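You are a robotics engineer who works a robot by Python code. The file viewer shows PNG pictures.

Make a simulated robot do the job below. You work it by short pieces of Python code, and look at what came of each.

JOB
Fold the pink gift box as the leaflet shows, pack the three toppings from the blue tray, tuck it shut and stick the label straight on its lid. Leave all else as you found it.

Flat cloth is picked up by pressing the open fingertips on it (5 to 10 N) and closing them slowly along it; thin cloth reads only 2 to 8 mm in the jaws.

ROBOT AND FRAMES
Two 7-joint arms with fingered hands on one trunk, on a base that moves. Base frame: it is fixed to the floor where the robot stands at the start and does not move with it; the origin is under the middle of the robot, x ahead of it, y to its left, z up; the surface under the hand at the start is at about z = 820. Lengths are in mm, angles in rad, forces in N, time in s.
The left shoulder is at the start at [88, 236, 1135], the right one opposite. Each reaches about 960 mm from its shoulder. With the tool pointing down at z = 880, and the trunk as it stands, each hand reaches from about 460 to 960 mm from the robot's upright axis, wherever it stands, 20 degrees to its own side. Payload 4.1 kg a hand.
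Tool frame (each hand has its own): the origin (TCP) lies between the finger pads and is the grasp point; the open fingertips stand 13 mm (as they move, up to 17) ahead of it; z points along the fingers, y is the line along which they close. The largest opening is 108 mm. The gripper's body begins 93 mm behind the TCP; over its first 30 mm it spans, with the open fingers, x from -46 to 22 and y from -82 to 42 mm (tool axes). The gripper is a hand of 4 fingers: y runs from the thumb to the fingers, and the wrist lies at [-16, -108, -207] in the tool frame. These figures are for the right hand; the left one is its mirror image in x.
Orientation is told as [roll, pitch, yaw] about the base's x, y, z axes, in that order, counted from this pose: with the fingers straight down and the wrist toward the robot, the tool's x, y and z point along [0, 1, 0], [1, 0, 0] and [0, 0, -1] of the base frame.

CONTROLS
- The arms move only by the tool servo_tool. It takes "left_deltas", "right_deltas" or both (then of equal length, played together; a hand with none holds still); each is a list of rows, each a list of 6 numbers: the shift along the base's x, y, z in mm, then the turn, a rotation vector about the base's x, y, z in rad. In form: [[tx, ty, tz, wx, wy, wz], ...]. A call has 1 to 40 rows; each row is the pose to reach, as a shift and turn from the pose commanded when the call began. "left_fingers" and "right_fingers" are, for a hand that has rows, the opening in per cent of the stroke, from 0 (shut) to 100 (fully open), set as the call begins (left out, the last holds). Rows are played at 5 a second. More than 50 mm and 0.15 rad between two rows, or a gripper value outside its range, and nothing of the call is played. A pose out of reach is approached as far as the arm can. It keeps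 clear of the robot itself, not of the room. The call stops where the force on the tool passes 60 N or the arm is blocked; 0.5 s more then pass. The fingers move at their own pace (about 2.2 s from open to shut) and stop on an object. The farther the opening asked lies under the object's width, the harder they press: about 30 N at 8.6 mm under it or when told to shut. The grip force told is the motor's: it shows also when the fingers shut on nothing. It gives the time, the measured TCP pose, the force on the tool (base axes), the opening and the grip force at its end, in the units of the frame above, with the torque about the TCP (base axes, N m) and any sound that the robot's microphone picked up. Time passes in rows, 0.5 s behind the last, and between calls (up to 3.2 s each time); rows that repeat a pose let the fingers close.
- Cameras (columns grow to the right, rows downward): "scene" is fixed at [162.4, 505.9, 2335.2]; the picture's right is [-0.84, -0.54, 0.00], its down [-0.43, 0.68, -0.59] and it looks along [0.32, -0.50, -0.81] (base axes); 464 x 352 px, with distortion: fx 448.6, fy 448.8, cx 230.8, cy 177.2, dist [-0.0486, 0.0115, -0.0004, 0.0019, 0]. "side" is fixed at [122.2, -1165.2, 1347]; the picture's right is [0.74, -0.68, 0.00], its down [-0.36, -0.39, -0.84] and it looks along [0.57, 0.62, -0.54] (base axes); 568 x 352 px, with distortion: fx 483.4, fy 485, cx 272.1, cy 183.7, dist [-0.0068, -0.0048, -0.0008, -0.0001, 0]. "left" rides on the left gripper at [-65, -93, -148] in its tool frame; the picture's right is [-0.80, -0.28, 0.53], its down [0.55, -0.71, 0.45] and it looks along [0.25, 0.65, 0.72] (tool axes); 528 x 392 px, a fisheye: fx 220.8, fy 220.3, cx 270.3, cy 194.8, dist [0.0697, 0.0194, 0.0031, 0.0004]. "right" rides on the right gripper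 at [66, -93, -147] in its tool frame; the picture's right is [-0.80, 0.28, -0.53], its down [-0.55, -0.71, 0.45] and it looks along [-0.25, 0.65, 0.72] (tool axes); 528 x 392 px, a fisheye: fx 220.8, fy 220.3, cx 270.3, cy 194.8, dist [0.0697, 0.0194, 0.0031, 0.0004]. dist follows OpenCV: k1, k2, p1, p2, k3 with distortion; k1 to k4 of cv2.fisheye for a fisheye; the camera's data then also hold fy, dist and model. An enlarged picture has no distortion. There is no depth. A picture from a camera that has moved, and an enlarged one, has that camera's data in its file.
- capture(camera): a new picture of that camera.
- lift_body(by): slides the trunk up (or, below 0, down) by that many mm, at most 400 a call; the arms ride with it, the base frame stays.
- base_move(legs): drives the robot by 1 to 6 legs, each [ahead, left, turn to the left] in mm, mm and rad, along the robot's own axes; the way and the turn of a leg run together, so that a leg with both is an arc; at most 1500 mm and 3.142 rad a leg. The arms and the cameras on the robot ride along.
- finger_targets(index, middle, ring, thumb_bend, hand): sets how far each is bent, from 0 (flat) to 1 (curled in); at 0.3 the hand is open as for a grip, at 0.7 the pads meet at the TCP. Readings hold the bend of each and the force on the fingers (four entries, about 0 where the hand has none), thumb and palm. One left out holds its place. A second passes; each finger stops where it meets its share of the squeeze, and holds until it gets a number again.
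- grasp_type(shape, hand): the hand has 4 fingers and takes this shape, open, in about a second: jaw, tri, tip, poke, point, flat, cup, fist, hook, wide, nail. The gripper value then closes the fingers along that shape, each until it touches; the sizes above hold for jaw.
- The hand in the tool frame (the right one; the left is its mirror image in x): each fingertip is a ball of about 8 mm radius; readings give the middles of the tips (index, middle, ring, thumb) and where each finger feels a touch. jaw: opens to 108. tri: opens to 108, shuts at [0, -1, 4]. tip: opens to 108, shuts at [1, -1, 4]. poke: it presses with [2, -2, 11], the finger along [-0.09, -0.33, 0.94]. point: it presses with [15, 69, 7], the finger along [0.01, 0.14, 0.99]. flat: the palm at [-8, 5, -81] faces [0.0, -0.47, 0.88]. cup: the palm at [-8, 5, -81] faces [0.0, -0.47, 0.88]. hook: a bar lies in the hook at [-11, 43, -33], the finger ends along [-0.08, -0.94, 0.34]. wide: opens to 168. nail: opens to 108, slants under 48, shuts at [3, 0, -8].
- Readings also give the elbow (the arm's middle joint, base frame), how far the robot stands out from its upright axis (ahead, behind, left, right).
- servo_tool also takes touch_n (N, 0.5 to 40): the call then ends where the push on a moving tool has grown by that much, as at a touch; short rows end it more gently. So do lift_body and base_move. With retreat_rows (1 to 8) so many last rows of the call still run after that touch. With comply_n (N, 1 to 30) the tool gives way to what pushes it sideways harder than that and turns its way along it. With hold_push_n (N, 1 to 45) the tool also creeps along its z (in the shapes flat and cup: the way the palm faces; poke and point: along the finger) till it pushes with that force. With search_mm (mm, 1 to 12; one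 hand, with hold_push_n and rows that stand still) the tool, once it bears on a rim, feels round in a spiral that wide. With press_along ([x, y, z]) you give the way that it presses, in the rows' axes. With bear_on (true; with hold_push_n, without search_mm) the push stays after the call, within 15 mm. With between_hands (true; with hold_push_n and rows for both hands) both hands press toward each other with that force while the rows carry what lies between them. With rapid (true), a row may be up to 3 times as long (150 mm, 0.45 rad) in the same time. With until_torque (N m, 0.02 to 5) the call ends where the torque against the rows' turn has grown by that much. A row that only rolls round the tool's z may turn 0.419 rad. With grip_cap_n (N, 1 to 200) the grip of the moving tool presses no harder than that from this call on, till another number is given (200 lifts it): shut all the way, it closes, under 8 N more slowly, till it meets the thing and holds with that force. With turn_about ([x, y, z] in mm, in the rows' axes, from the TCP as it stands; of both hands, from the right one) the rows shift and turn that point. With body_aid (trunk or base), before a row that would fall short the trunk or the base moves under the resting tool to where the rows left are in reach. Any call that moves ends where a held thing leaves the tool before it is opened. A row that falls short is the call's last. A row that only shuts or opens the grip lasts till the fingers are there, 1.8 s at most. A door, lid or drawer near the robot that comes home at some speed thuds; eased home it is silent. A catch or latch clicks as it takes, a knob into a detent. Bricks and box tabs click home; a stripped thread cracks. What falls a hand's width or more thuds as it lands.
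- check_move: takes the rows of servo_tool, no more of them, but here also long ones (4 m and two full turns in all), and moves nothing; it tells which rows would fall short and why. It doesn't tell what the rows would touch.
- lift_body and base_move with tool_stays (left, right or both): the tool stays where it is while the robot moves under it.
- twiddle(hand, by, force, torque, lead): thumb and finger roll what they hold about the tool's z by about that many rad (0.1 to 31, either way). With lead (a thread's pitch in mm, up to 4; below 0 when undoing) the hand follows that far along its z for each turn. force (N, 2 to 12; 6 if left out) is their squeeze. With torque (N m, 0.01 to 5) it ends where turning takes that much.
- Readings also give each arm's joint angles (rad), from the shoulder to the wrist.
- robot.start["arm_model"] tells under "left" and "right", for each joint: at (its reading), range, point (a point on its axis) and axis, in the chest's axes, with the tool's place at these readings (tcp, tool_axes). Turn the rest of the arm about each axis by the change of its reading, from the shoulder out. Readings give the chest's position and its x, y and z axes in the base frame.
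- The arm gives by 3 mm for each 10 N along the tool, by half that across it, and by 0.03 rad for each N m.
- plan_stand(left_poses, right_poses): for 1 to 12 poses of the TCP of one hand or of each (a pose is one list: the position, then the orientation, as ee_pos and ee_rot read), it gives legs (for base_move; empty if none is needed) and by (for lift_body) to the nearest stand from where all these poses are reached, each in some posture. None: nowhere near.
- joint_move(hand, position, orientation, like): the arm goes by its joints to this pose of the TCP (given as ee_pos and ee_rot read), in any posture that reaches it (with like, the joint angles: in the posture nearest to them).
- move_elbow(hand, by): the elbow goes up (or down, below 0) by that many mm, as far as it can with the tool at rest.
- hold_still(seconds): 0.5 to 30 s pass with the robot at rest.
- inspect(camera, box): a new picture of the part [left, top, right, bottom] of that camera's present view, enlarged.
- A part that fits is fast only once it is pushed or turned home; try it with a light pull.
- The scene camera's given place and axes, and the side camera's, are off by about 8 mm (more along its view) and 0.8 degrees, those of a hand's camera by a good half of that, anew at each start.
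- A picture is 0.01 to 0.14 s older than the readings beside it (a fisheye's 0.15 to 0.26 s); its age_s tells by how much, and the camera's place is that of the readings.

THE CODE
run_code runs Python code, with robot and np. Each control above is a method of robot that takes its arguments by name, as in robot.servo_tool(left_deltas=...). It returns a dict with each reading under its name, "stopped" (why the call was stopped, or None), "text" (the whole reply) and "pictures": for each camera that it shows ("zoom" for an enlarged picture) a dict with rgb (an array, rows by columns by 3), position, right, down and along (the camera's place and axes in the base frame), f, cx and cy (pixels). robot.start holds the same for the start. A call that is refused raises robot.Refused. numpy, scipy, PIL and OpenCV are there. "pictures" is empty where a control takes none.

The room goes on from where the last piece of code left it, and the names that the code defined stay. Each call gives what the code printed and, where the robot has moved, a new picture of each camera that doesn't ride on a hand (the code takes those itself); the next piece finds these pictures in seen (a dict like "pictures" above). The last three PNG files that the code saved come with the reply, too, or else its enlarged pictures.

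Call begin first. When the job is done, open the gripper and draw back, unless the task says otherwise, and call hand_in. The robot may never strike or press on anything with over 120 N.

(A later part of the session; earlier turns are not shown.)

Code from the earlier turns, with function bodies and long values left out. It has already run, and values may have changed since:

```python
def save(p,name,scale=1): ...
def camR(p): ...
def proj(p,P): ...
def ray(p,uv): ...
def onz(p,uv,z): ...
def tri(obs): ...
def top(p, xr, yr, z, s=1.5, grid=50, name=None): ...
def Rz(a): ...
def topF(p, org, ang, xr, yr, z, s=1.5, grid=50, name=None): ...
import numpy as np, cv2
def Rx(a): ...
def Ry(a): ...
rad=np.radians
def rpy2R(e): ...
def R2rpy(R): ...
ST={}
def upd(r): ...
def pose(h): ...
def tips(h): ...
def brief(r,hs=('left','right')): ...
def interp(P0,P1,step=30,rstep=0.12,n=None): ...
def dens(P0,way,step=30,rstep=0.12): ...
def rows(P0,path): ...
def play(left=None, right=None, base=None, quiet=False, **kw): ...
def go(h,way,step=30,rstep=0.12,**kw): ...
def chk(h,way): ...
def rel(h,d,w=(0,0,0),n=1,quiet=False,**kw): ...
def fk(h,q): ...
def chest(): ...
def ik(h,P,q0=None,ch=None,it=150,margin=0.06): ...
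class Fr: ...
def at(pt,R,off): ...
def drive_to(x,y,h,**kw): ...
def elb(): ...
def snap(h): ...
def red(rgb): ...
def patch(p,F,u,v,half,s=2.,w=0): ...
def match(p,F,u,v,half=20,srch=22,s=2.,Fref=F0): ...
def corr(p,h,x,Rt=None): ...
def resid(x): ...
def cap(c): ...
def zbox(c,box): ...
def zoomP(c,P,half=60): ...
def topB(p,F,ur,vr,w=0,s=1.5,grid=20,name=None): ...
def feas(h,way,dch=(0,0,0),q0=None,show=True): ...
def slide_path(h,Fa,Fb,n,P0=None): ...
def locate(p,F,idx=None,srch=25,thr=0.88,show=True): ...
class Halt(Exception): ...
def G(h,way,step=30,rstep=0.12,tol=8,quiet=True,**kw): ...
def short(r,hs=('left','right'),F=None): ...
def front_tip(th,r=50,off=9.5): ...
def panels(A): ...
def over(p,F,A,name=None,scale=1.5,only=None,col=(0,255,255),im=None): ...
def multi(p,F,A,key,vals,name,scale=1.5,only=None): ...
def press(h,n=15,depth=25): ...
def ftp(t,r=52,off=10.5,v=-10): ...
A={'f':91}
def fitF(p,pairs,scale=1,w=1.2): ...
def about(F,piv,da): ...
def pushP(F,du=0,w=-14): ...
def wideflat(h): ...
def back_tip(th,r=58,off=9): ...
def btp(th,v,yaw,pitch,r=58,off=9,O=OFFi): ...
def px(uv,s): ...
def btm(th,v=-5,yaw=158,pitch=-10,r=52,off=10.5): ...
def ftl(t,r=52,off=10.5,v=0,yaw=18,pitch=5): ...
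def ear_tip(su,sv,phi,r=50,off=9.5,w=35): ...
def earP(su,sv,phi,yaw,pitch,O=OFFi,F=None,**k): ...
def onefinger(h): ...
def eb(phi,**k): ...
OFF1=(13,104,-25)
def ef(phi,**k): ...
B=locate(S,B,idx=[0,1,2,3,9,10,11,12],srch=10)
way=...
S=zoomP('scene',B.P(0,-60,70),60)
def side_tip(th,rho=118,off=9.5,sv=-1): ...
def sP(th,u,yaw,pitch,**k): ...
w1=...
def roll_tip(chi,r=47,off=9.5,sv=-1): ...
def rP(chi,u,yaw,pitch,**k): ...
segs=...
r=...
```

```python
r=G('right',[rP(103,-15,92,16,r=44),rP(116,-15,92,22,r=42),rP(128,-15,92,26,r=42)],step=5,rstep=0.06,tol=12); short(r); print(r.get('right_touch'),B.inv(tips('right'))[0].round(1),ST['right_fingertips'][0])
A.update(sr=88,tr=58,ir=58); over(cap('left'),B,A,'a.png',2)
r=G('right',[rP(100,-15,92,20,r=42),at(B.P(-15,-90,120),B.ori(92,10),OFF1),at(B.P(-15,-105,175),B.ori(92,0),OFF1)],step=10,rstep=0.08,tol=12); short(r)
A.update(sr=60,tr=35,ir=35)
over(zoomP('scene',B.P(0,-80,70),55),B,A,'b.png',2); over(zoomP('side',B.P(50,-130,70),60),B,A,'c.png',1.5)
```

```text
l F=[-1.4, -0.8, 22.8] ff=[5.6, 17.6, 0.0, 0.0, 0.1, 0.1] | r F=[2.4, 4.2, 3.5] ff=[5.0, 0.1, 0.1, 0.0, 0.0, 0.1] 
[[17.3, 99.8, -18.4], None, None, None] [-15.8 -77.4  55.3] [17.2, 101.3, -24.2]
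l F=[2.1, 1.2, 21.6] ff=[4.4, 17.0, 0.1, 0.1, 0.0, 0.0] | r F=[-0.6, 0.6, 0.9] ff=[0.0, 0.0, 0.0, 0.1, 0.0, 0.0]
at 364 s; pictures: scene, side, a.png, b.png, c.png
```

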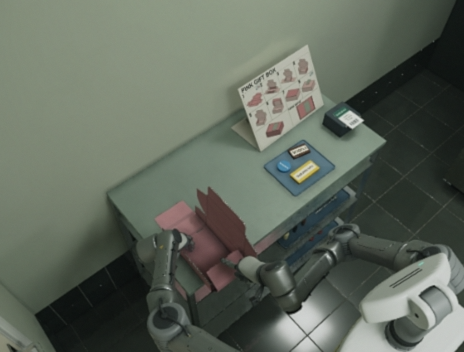

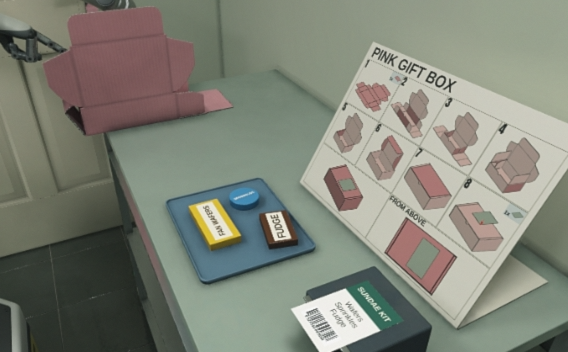

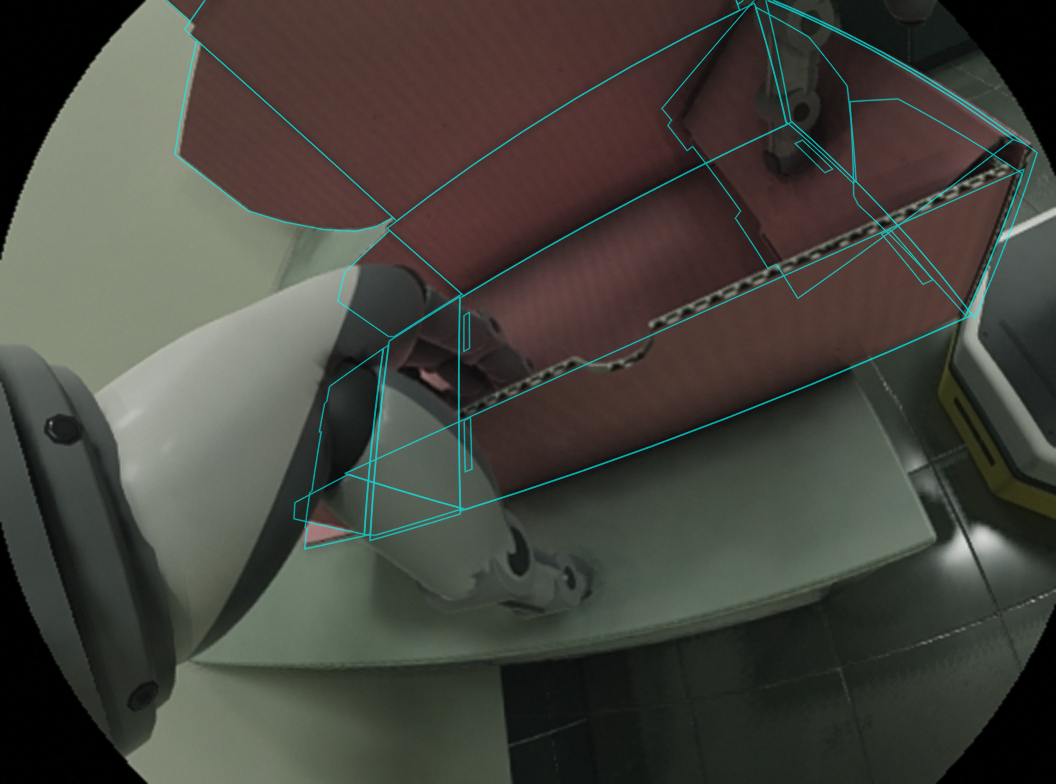

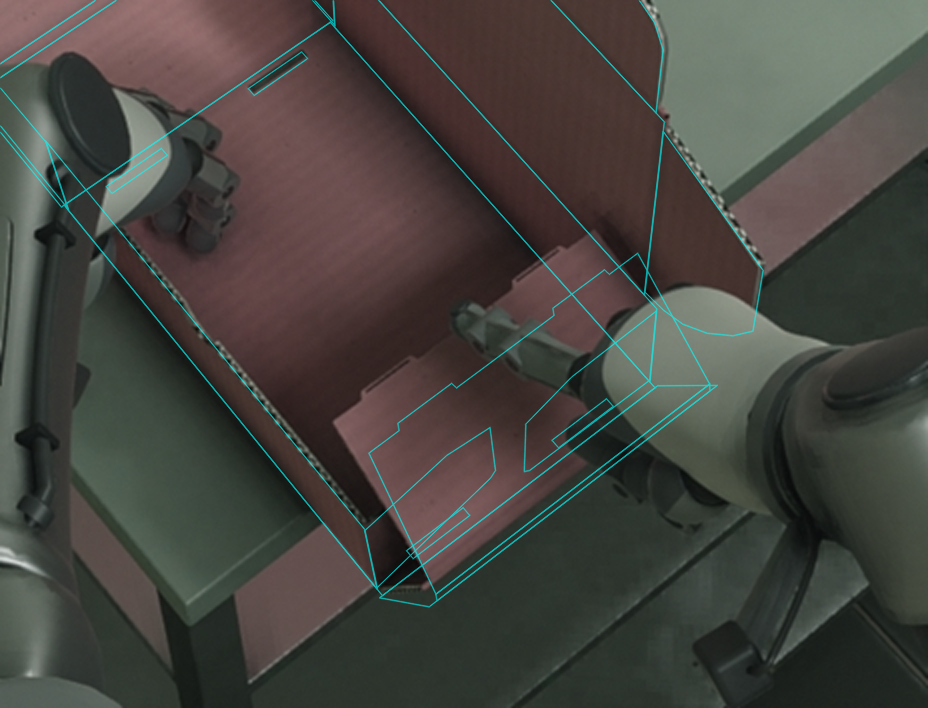

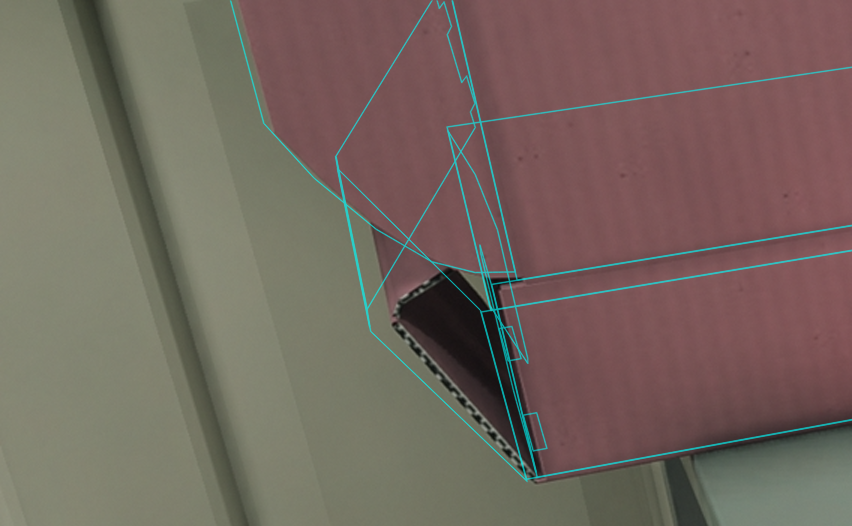

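```python
G('right',(B.P(-10,-190,165),B.ori(90,-5)),step=15,tol=12)
upd(robot.grasp_type(shape='jaw',hand='right'))
def jawP(vF,wF,s,u=-10,pitch=-4,yaw=90,F=None):
    F=F or B; return at(F.P(u,vF,wF),F.ori(yaw,pitch),(0,s/2,3.5))
def pct(s): return float(np.clip((s-15.5)/1.08,0,100))
feas('right',[jawP(-108,120,90),jawP(-67,83,80),jawP(-103,28,20)])
r=G('right',jawP(-108,125,90),step=15,tol=12,right_fingers=pct(90),grip_cap_n=30); print(B.inv(tips('right')).round(1))
r=G('right',[jawP(-102,103,90),jawP(-84,95,90),jawP(-67,84,90)],step=5,tol=12); short(r); print(B.inv(tips('right')).round(1),r.get('right_touch'))
for vF,wF,s in[(-66,70,68),(-67,60,58),(-71,51,53)]:
    r=go('right',jawP(vF,wF,s),step=3.5,right_fingers=pct(s),quiet=True); short(r); print(B.inv(tips('right')).round(1)[[1,3]].tolist())
A.update(sr=90,tr=65,ir=65); over(cap('left'),B,A,'a.png',2); over(zoomP('scene',B.P(0,-80,70),55),B,A,'b.png',2); save(cap('right'),'c.png',2)
```

```text
r [-88.0, -131.0, 120.0] err 0 elbow [-260.0, -465.0, 223.0] wrist [-211.0, -144.0, 319.0] q [0.76, 0.29, -1.24, 1.98, 0.09, -1.8, 1.49]
  r [-42.0, -132.0, 84.0] err 0 elbow [-256.0, -467.0, 228.0] wrist [-165.0, -145.0, 283.0] q [0.77, 0.29, -1.24, 1.81, 0.1, -1.62, 1.48]
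  r [-48.0, -131.0, 31.0] err 0 elbow [-273.0, -467.0, 211.0] wrist [-171.0, -145.0, 230.0] q [0.72, 0.28, -1.3, 1.71, 0.04, -1.52, 1.52]
[[ -17.9 -107.3  124.9]
 [   1.7 -107.8  125.2]
 [  18.6 -107.   128.8]
 [  -3.3 -195.3  119.1]]
l F=[0.5, 0.1, 22.0] ff=[8.0, 13.8, 0.1, 0.0, 0.1, 0.1] | r F=[0.5, -0.2, 0.9] ff=[0.0, 0.3, 0.1, 0.0, 0.0, 0.1] 
[[ -20.3  -68.2   84.9]
 [  -0.7  -68.7   84. ]
 [  16.2  -68.2   88.6]
 [  -5.9 -158.5   80.1]] [None, [-14.0, 45.6, 14.0], None, None]
l F=[0.1, 0.7, 22.0] ff=[8.2, 13.6, 0.0, 0.1, 0.0, 0.0] | r F=[-0.2, -0.8, 1.9] ff=[0.6, 0.5, 0.1, 0.0, 1.0, 0.0] 
[[-0.5, -70.9, 69.6], [-7.9, -126.2, 67.3]]
l F=[0.4, -1.1, 20.3] ff=[8.2, 13.6, 0.0, 0.0, 0.1, 0.0] | r F=[-1.1, 0.4, 0.2] ff=[0.0, 0.8, 0.0, 0.0, 0.3, 0.0] 
[[-0.0, -67.0, 58.9], [-7.2, -126.0, 56.3]]
l F=[0.9, 0.6, 20.7] ff=[8.1, 13.0, 0.0, 0.0, 0.1, 0.1] | r F=[0.7, -6.0, 4.2] ff=[1.5, 0.3, 0.1, 0.1, 6.6, 0.1] 
[[-0.1, -73.1, 53.0], [-9.7, -121.9, 50.0]]
at 374 s; pictures: scene, side, a.png, b.png, c.png
```

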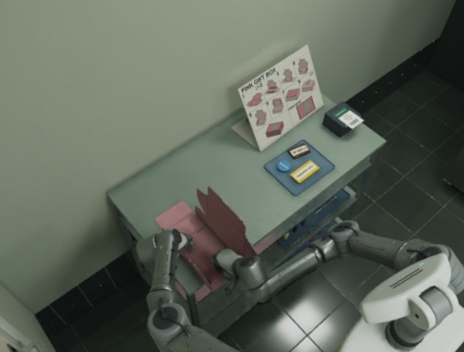

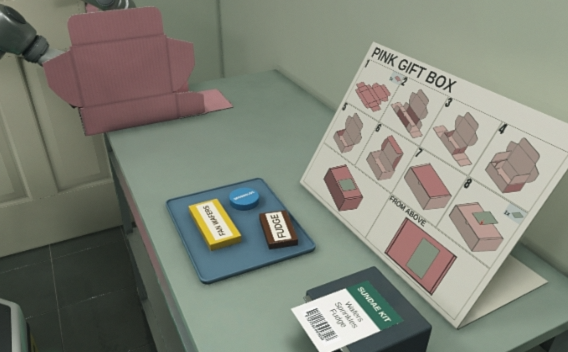

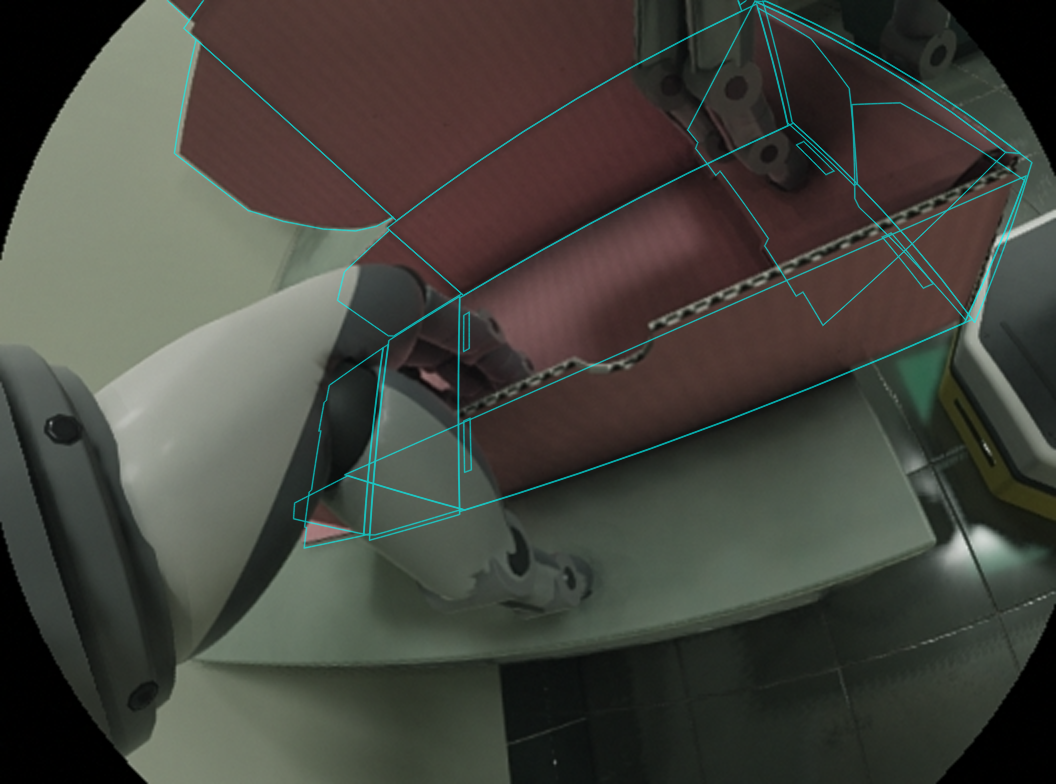

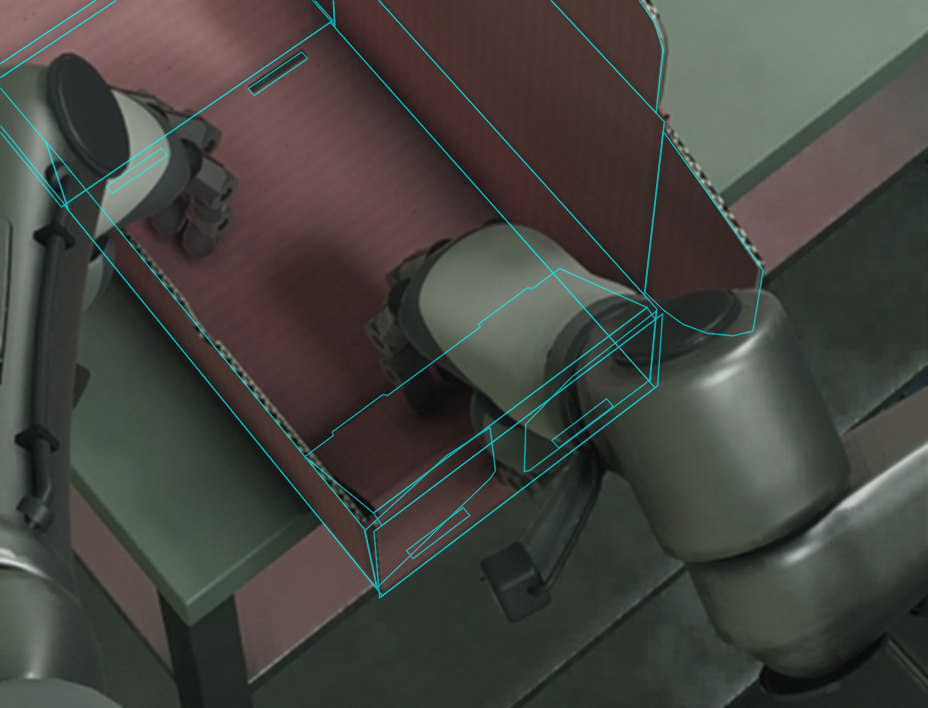

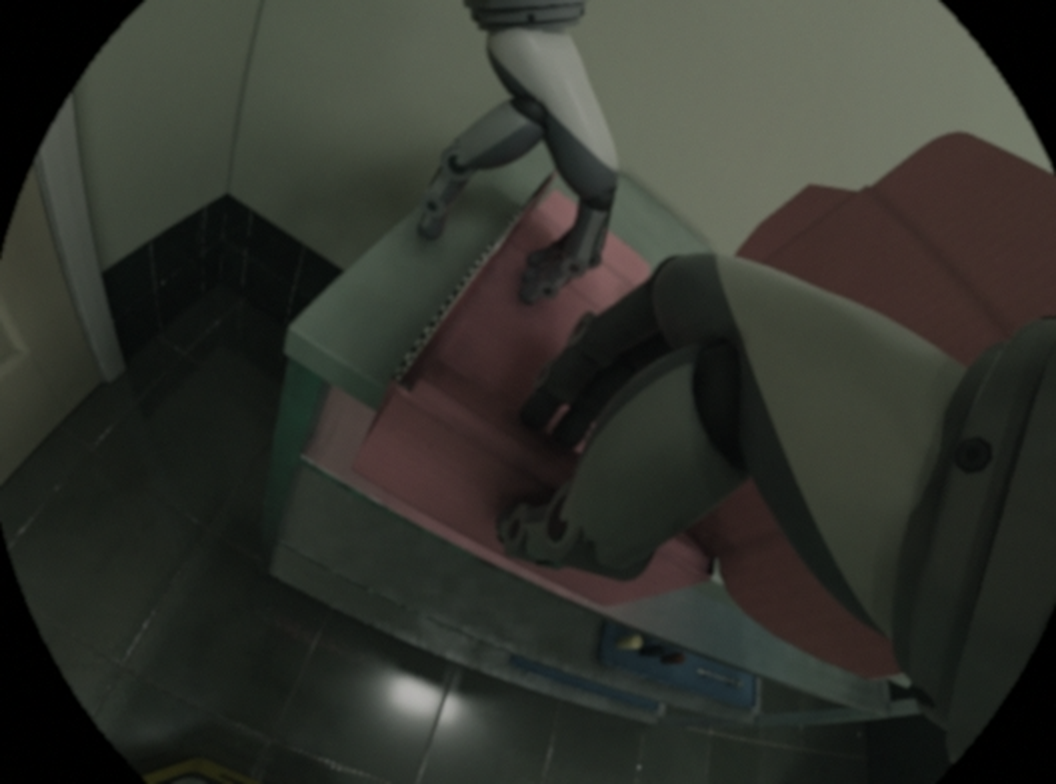

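```python
print(ST['right_fingertips'],ST['right_grip_width'])
for vF,wF,s in[(-79,43,47),(-87,36,39),(-95,31,31)]:
    r=go('right',jawP(vF-1,wF,s),step=3,right_fingers=pct(s),quiet=True); short(r); print(B.inv(tips('right')).round(1).tolist(),ST['right_grip_width'],[l for l in r['text'].split('\n') if 'sound' in l or 'click' in l or 'heard' in l])
A.update(sr=90,tr=82,ir=82); over(cap('left'),B,A,'a.png',2,only=['slot1-1','slot-1-1']); save(zoomP('scene',B.P(0,-80,50),40),'b.png',2); save(zoomP('left',B.P(20,-100,30),70),'c.png',2)
```

```text
[[8.2, 23.7, 4.0], [-10.3, 25.2, 2.9], [-27.9, 22.7, -0.4], [-0.8, -23.7, 2.4]] 36.9
l F=[0.1, -0.2, 23.2] ff=[8.5, 13.9, 0.1, 0.0, 0.0, 0.0] | r F=[0.0, -0.3, 1.8] ff=[0.9, 0.1, 0.5, 0.0, 1.5, 0.0] 
[[-18.3, -82.9, 42.0], [-0.2, -81.4, 41.1], [17.8, -84.3, 45.2], [-8.3, -124.8, 38.9]] 29.4 []
l F=[-1.0, 0.6, 23.1] ff=[1.1, 20.7, 0.0, 0.0, 0.0, 0.0] | r F=[0.8, -4.2, 7.1] ff=[2.8, 0.5, 0.1, 0.1, 6.6, 0.0] 
[[-17.8, -89.9, 39.3], [-0.0, -88.7, 39.9], [17.9, -89.5, 43.0], [-9.2, -122.0, 38.4]] 23.8 []
l F=[-3.1, -0.9, 22.1] ff=[5.1, 17.1, 0.0, 0.0, 0.0, 0.0] | r F=[2.9, 2.0, 15.2] ff=[13.3, 7.0, 4.5, 0.1, 19.2, 0.1] 
[[-20.3, -92.8, 34.6], [-0.4, -92.2, 36.2], [17.0, -92.9, 38.8], [-9.8, -123.8, 34.2]] 21.0 []
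at 377 s; pictures: scene, side, a.png, b.png, c.png
```

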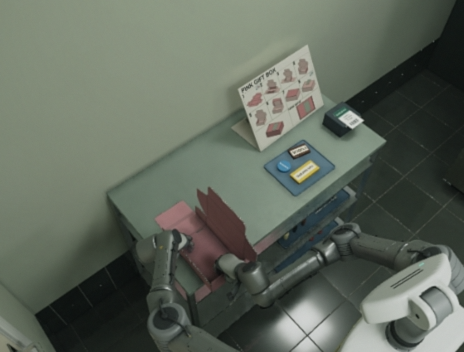

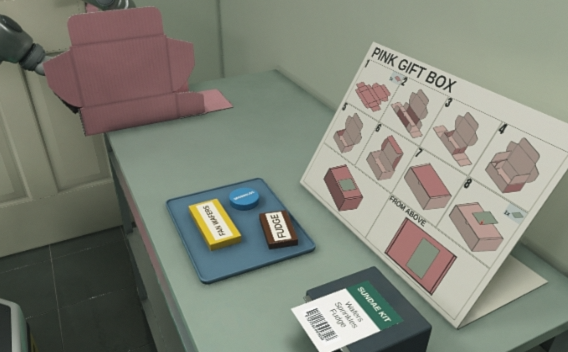

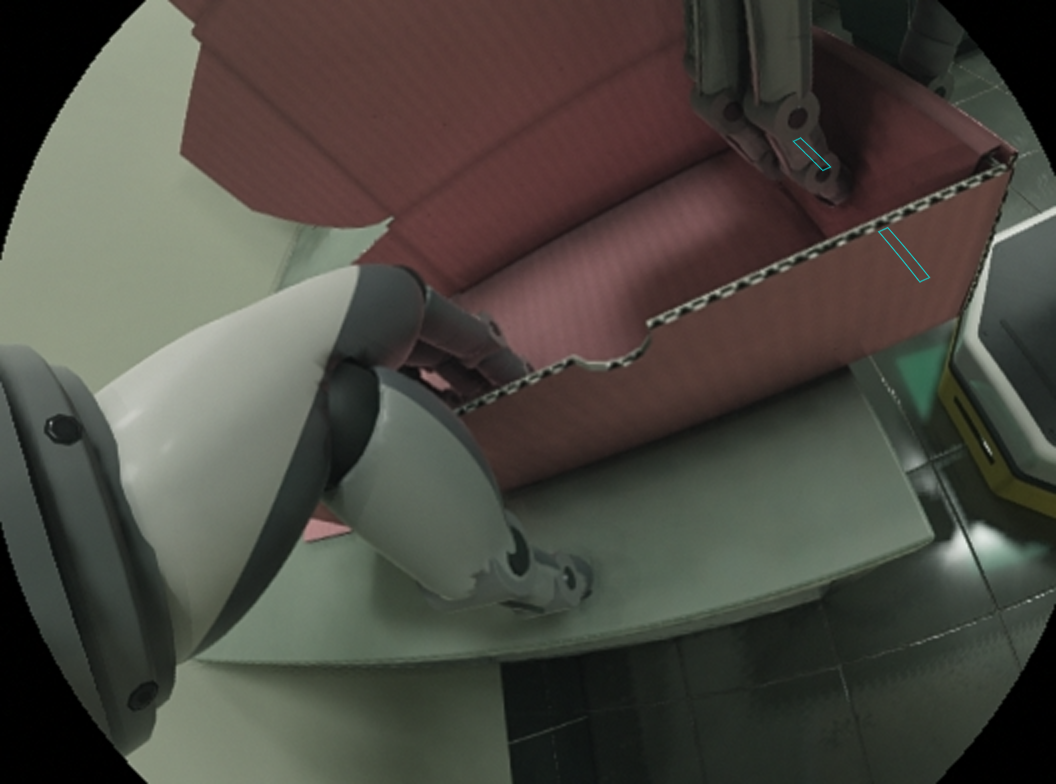

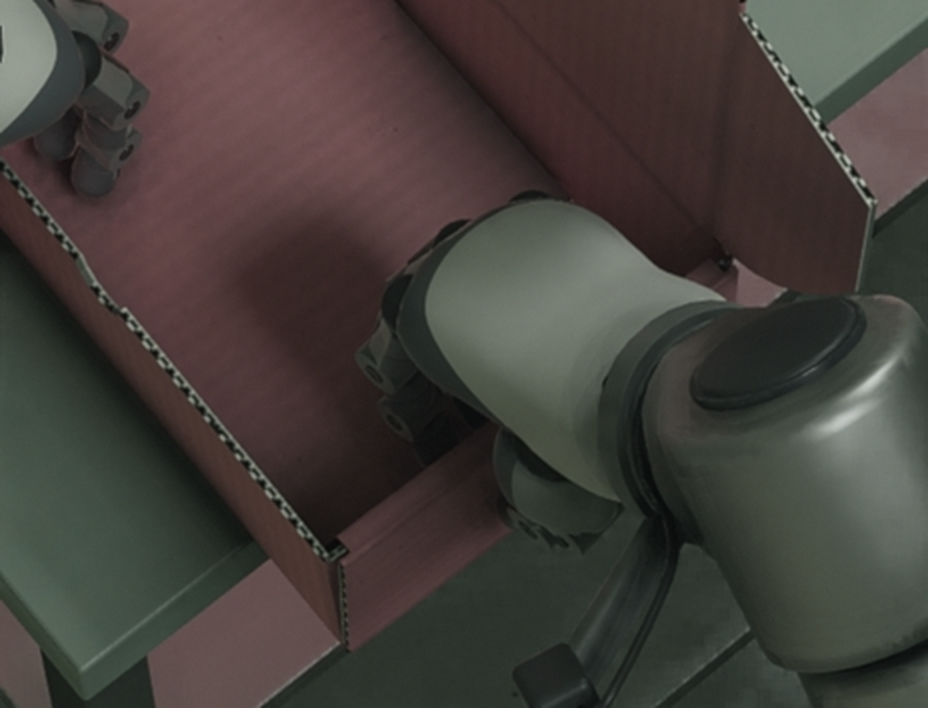

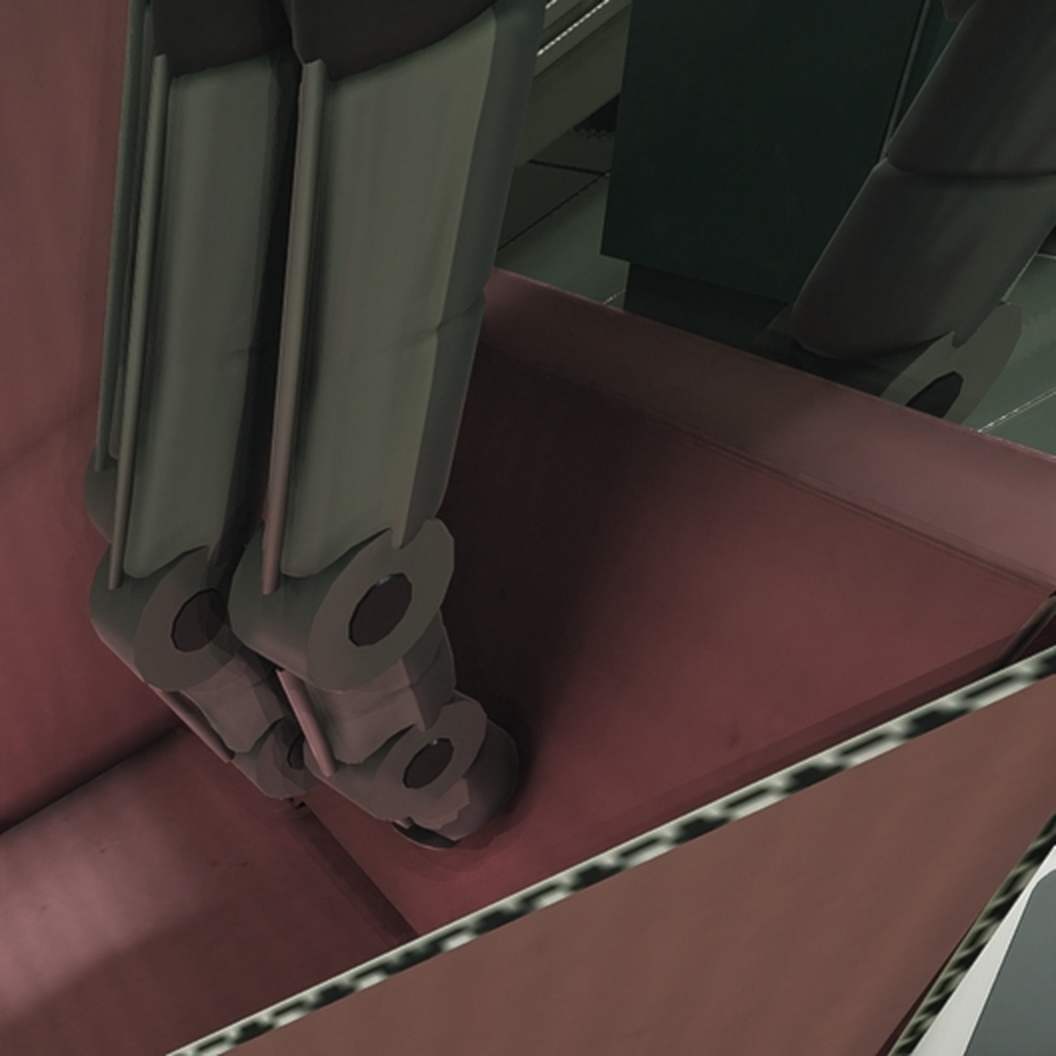

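```python
def sound(r): 
    s=[l for l in r['text'].split('\n') if any(k in l.lower() for k in('sound','click','heard','thud','microphone'))]
    if s: print('SOUND',s)
r=rel('right',(0,0,3.5),n=2,quiet=True); short(r); sound(r)
r=rel('right',B.R@np.array([0,-4,0.]),n=5,right_fingers=0,grip_cap_n=30,quiet=True); short(r); sound(r); print(B.inv(tips('right')).round(1).tolist(),ST['right_grip_width'],ST['right_grasp_force'])
save(zoomP('left',B.P(20,-100,30),70),'c.png',2)
```

```text
l F=[-1.5, -0.9, 21.8] ff=[5.2, 17.2, 0.0, 0.1, 0.0, 0.0] | r F=[2.8, 4.3, 8.9] ff=[11.9, 5.9, 4.0, 0.0, 15.8, 0.0] 
l F=[0.4, -2.0, 22.9] ff=[5.0, 17.8, 0.1, 0.0, 0.1, 0.0] | r F=[2.0, 11.0, 7.6] ff=[17.4, 9.5, 6.2, 0.0, 20.8, 0.1] 
[[-19.3, -92.9, 36.6], [-1.2, -92.2, 37.7], [17.8, -92.9, 41.0], [-10.0, -123.1, 36.2]] 19.5 29.9
at 380 s; pictures: scene, side, c.png
```

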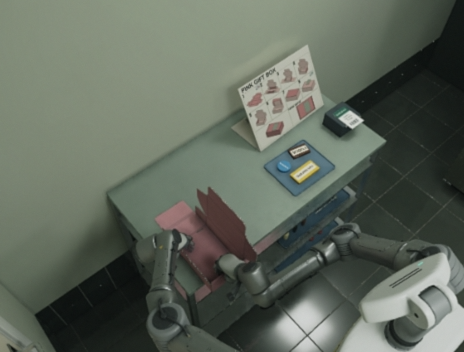

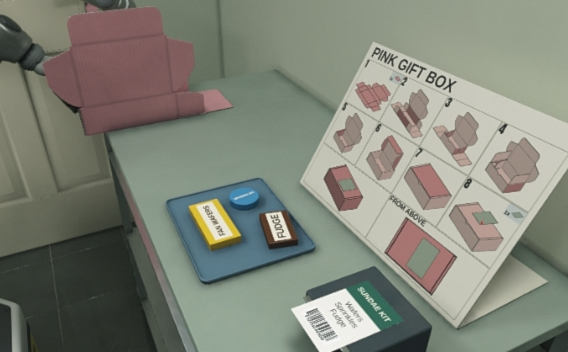

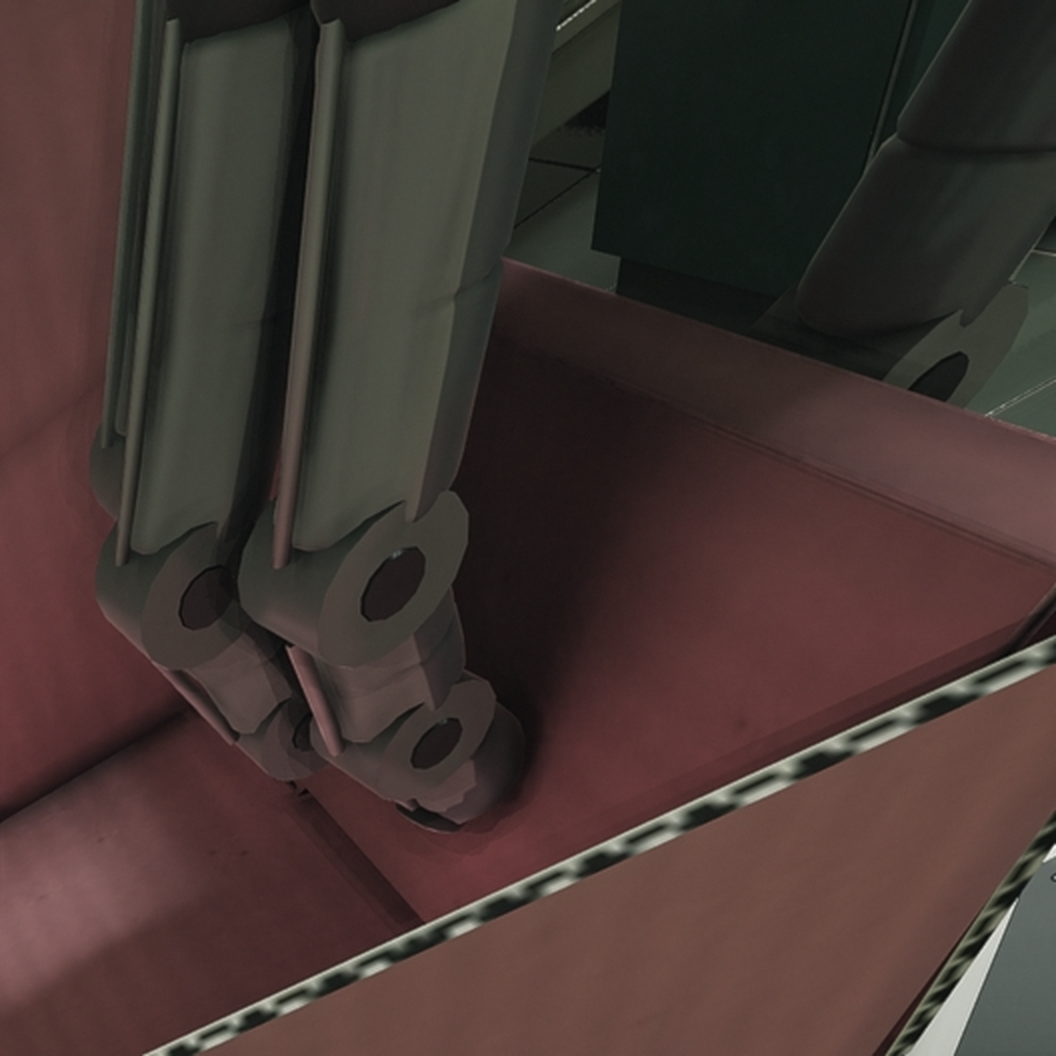

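```python
r=rel('right',B.R@np.array([0,3.0,3.0]),n=3,quiet=True); short(r); sound(r); print(B.inv(tips('right')).round(1).tolist(),ST['right_grip_width'],r.get('right_touch'))
save(zoomP('left',B.P(-70,-112,62),35),'a.png',1.6); save(zoomP('side',B.P(74,-112,60),30),'b.png',1.6); save(zoomP('right',B.P(-60,-112,62),50),'c.png',1.6)
```

```text
l F=[0.9, -1.1, 21.5] ff=[9.0, 12.4, 0.0, 0.0, 0.1, 0.0] | r F=[0.3, 5.1, 3.5] ff=[14.6, 7.5, 4.4, 0.1, 20.2, 0.1] 
[[-18.6, -94.6, 37.7], [-1.0, -93.7, 37.2], [17.1, -95.2, 41.4], [-10.9, -124.0, 36.3]] 19.0 [[9.3, 11.7, 3.6], [-8.8, 12.4, 4.3], [-26.8, 10.3, -0.4], [1.4, -6.7, 2.3]]
at 381 s; pictures: scene, side, a.png, b.png, c.png
```

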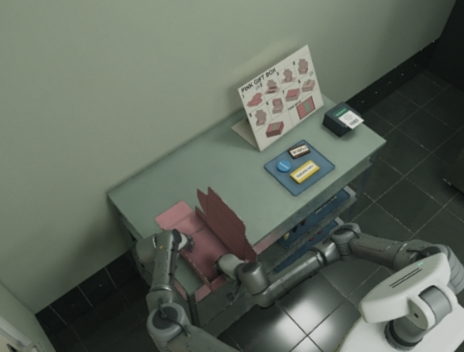

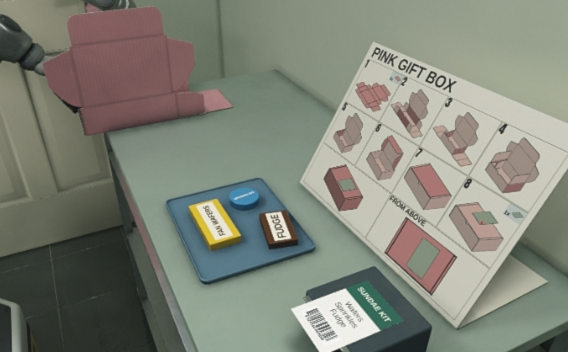

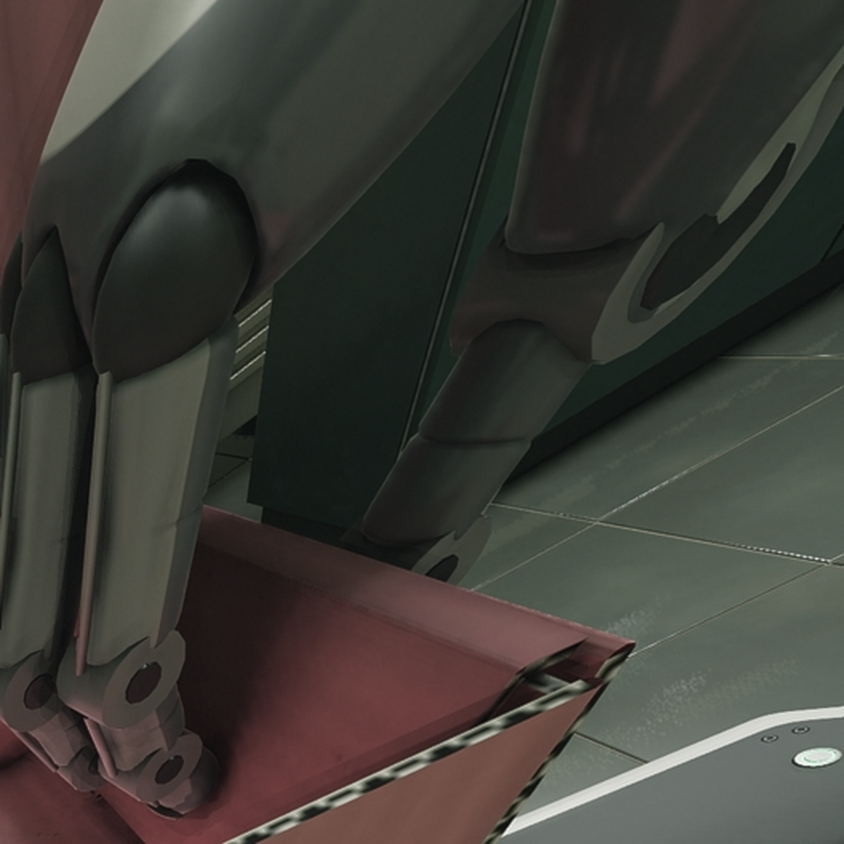

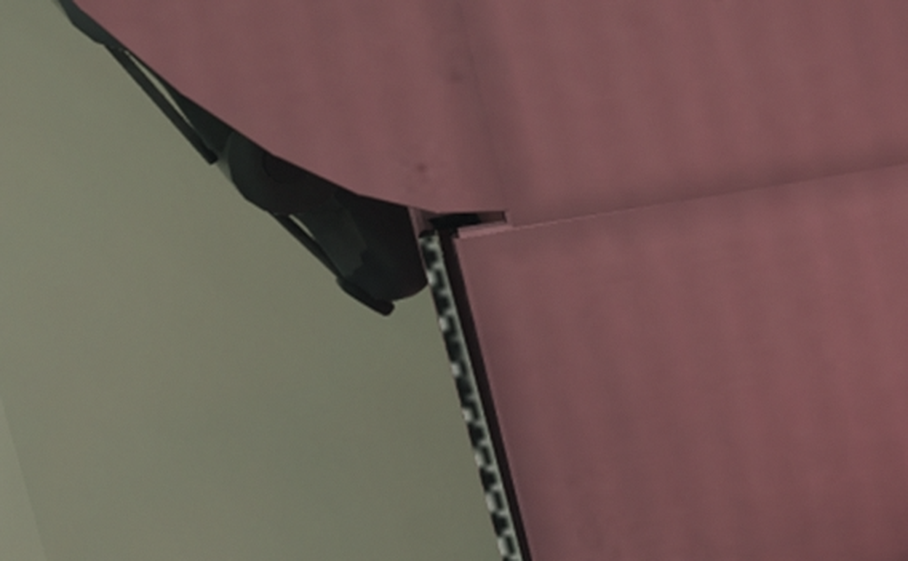

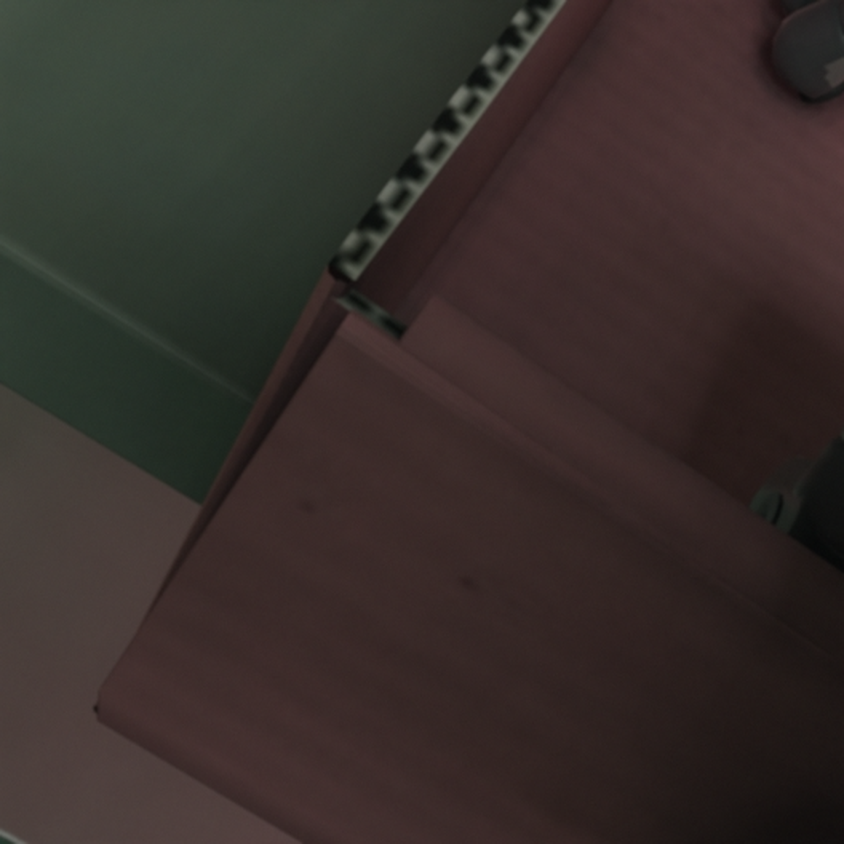

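```python
r=go('right',jawP(-83,37,43),step=3,right_fingers=pct(43),quiet=True); r=rel('right',(0,0,0),n=2,quiet=True); short(r); print(B.inv(tips('right')).round(1).tolist())
r=go('right',jawP(-81,19,43),step=3,quiet=True); short(r); print(B.inv(tips('right')).round(1).tolist())
for vF,s in[(-88,36),(-94,30),(-100,24)]:
    r=go('right',jawP(vF,19,s),step=2,right_fingers=pct(s),quiet=True); short(r); sound(r); print(B.inv(tips('right')).round(1).tolist(),ST['right_grip_width'])
r=rel('right',(0,0,0),n=4,right_fingers=0,quiet=True); short(r); sound(r); print(B.inv(tips('right')).round(1).tolist(),ST['right_grip_width'])
save(zoomP('left',B.P(20,-100,30),70),'c.png',1.6)
```

```text
l F=[1.0, 0.2, 21.3] ff=[10.4, 10.8, 0.0, 0.0, 0.0, 0.0] | r F=[0.1, -2.1, 0.6] ff=[0.8, 0.0, 0.3, 0.0, 3.3, 0.0] 
[[-18.7, -87.9, 34.1], [-1.3, -86.5, 35.0], [18.6, -89.2, 38.1], [-10.5, -125.6, 33.3]]
l F=[2.2, 0.1, 22.0] ff=[5.1, 17.0, 0.0, 0.0, 0.0, 0.0] | r F=[-0.2, -2.4, 1.4] ff=[0.0, 0.1, 0.7, 0.1, 2.3, 0.0] 
[[-16.5, -80.3, 17.4], [0.9, -80.0, 18.3], [20.4, -83.9, 22.6], [-8.5, -125.0, 16.3]]
l F=[1.0, 1.7, 22.0] ff=[8.9, 13.5, 0.1, 0.0, 0.0, 0.0] | r F=[3.1, -4.5, -0.5] ff=[7.1, 2.4, 1.0, 0.0, 15.5, 0.0] 
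[[-17.8, -88.4, 17.9], [0.9, -89.2, 17.8], [17.9, -89.1, 21.4], [-9.7, -122.5, 16.4]] 22.3
l F=[0.9, -0.4, 23.7] ff=[13.3, 9.4, 0.1, 0.0, 0.1, 0.0] | r F=[1.9, -2.4, 0.1] ff=[7.6, 2.8, 0.6, 0.0, 13.5, 0.0] 
[[-19.1, -93.1, 18.9], [-0.2, -93.3, 19.5], [17.5, -93.6, 23.5], [-9.7, -122.7, 17.8]] 17.1
l F=[-0.0, 1.6, 23.0] ff=[10.7, 12.3, 0.0, 0.0, 0.0, 0.1] | r F=[1.0, -3.5, -0.1] ff=[10.4, 4.1, 1.0, 0.1, 18.0, 0.0] 
[[-22.3, -101.7, 17.9], [-2.2, -100.2, 18.5], [14.7, -100.3, 22.3], [-14.4, -121.2, 18.1]] 11.4
l F=[1.3, 1.9, 22.7] ff=[9.0, 14.0, 0.0, 0.1, 0.0, 0.0] | r F=[-0.2, -3.2, 1.3] ff=[12.0, 6.5, 2.0, 0.0, 22.9, 0.0] 
[[-19.4, -102.4, 19.2], [-2.4, -101.0, 19.8], [14.5, -101.8, 23.5], [-13.8, -122.1, 18.8]] 8.9
at 389 s; pictures: scene, side, c.png
```

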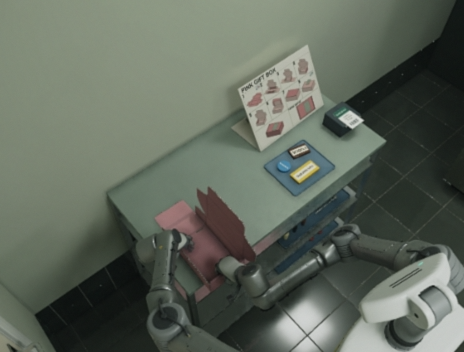

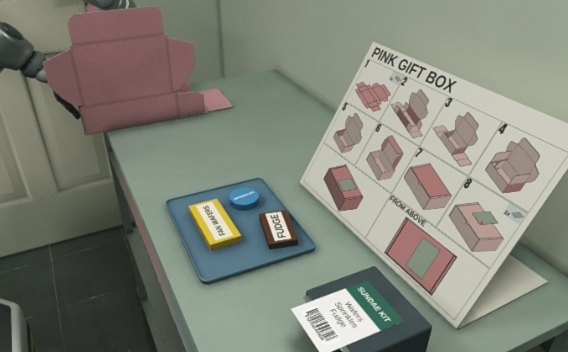

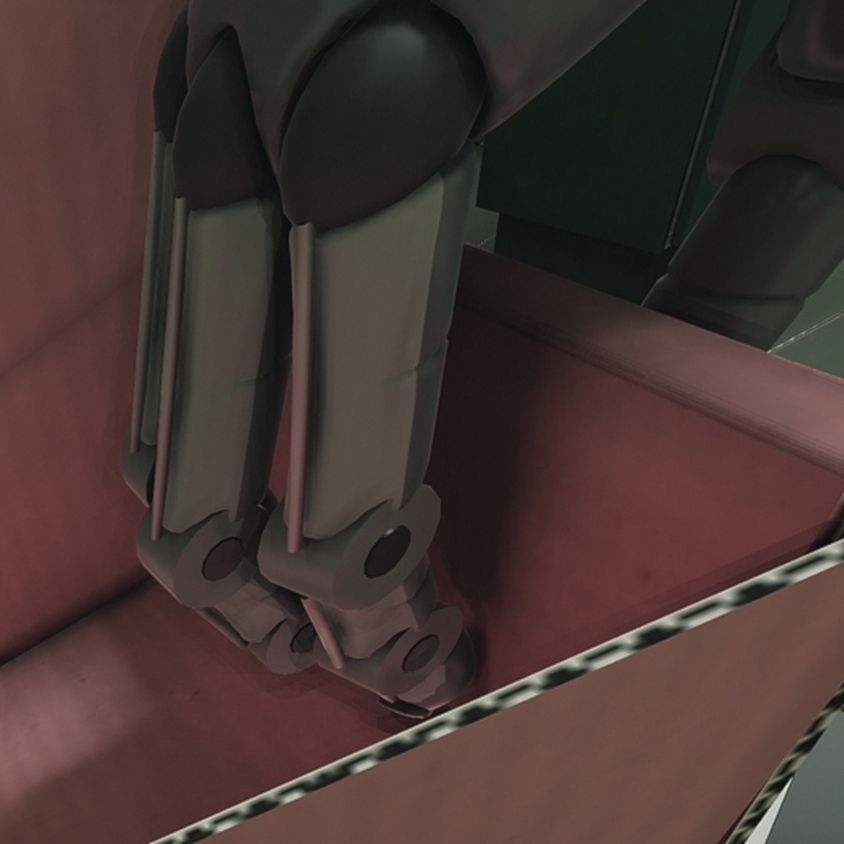

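```python
print([l for l in r['text'].split('\n') if not l.startswith(('left_','right_'))])
r=rel('right',(0,0,0),n=5,right_fingers=0,grip_cap_n=200,quiet=True); short(r); sound(r); print(B.inv(tips('right')).round(1).tolist(),ST['right_grip_width'],ST['right_grasp_force'])
r=rel('right',(0,0,0),n=4,right_fingers=35,quiet=True); short(r); sound(r); print(B.inv(tips('right')).round(1).tolist(),ST['right_grip_width'])
save(zoomP('left',B.P(0,-100,30),80),'c.png',1.6); save(zoomP('side',B.P(74,-112,40),40),'b.png',1.6)
```

```text
['clock: 388.7', "right joints allow a turn about the tool's z of: [1.047, -1.571]", 'trunk travel left (down, up): [-813.0, 127.0]', 'robot x, y, heading: [-32.2, 94.1, -0.312]', 'stands out: [794.0, 289.0, 408.0, 340.0]', 'chest position: [-32.0, 96.2, 1305.6]', 'chest axes: [[0.9535, -0.3013, -0.002], [0.3013, 0.9535, -0.0003], [0.0021, -0.0003, 1.0]]', 'stops so far: 1']
l F=[-0.3, 0.9, 23.5] ff=[10.6, 13.3, 0.0, 0.0, 0.1, 0.0] | r F=[0.1, -3.0, 0.3] ff=[11.4, 7.1, 2.9, 0.0, 23.7, 0.1] 
[[-19.3, -102.4, 19.3], [-2.6, -101.7, 20.3], [15.4, -101.6, 23.4], [-13.6, -122.1, 18.9]] 8.9 30.2
l F=[-3.0, 0.1, 22.6] ff=[7.1, 15.9, 0.1, 0.1, 0.0, 0.0] | r F=[0.5, 0.9, 0.1] ff=[0.0, 0.1, 0.0, 0.0, 0.0, 0.0] 
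SOUND ['heard: click, click']
[[-19.3, -84.3, 19.2], [-2.5, -84.7, 20.6], [16.5, -84.0, 24.8], [-10.6, -138.4, 17.9]] 38.6
at 393 s; pictures: scene, side, c.png, b.png
```

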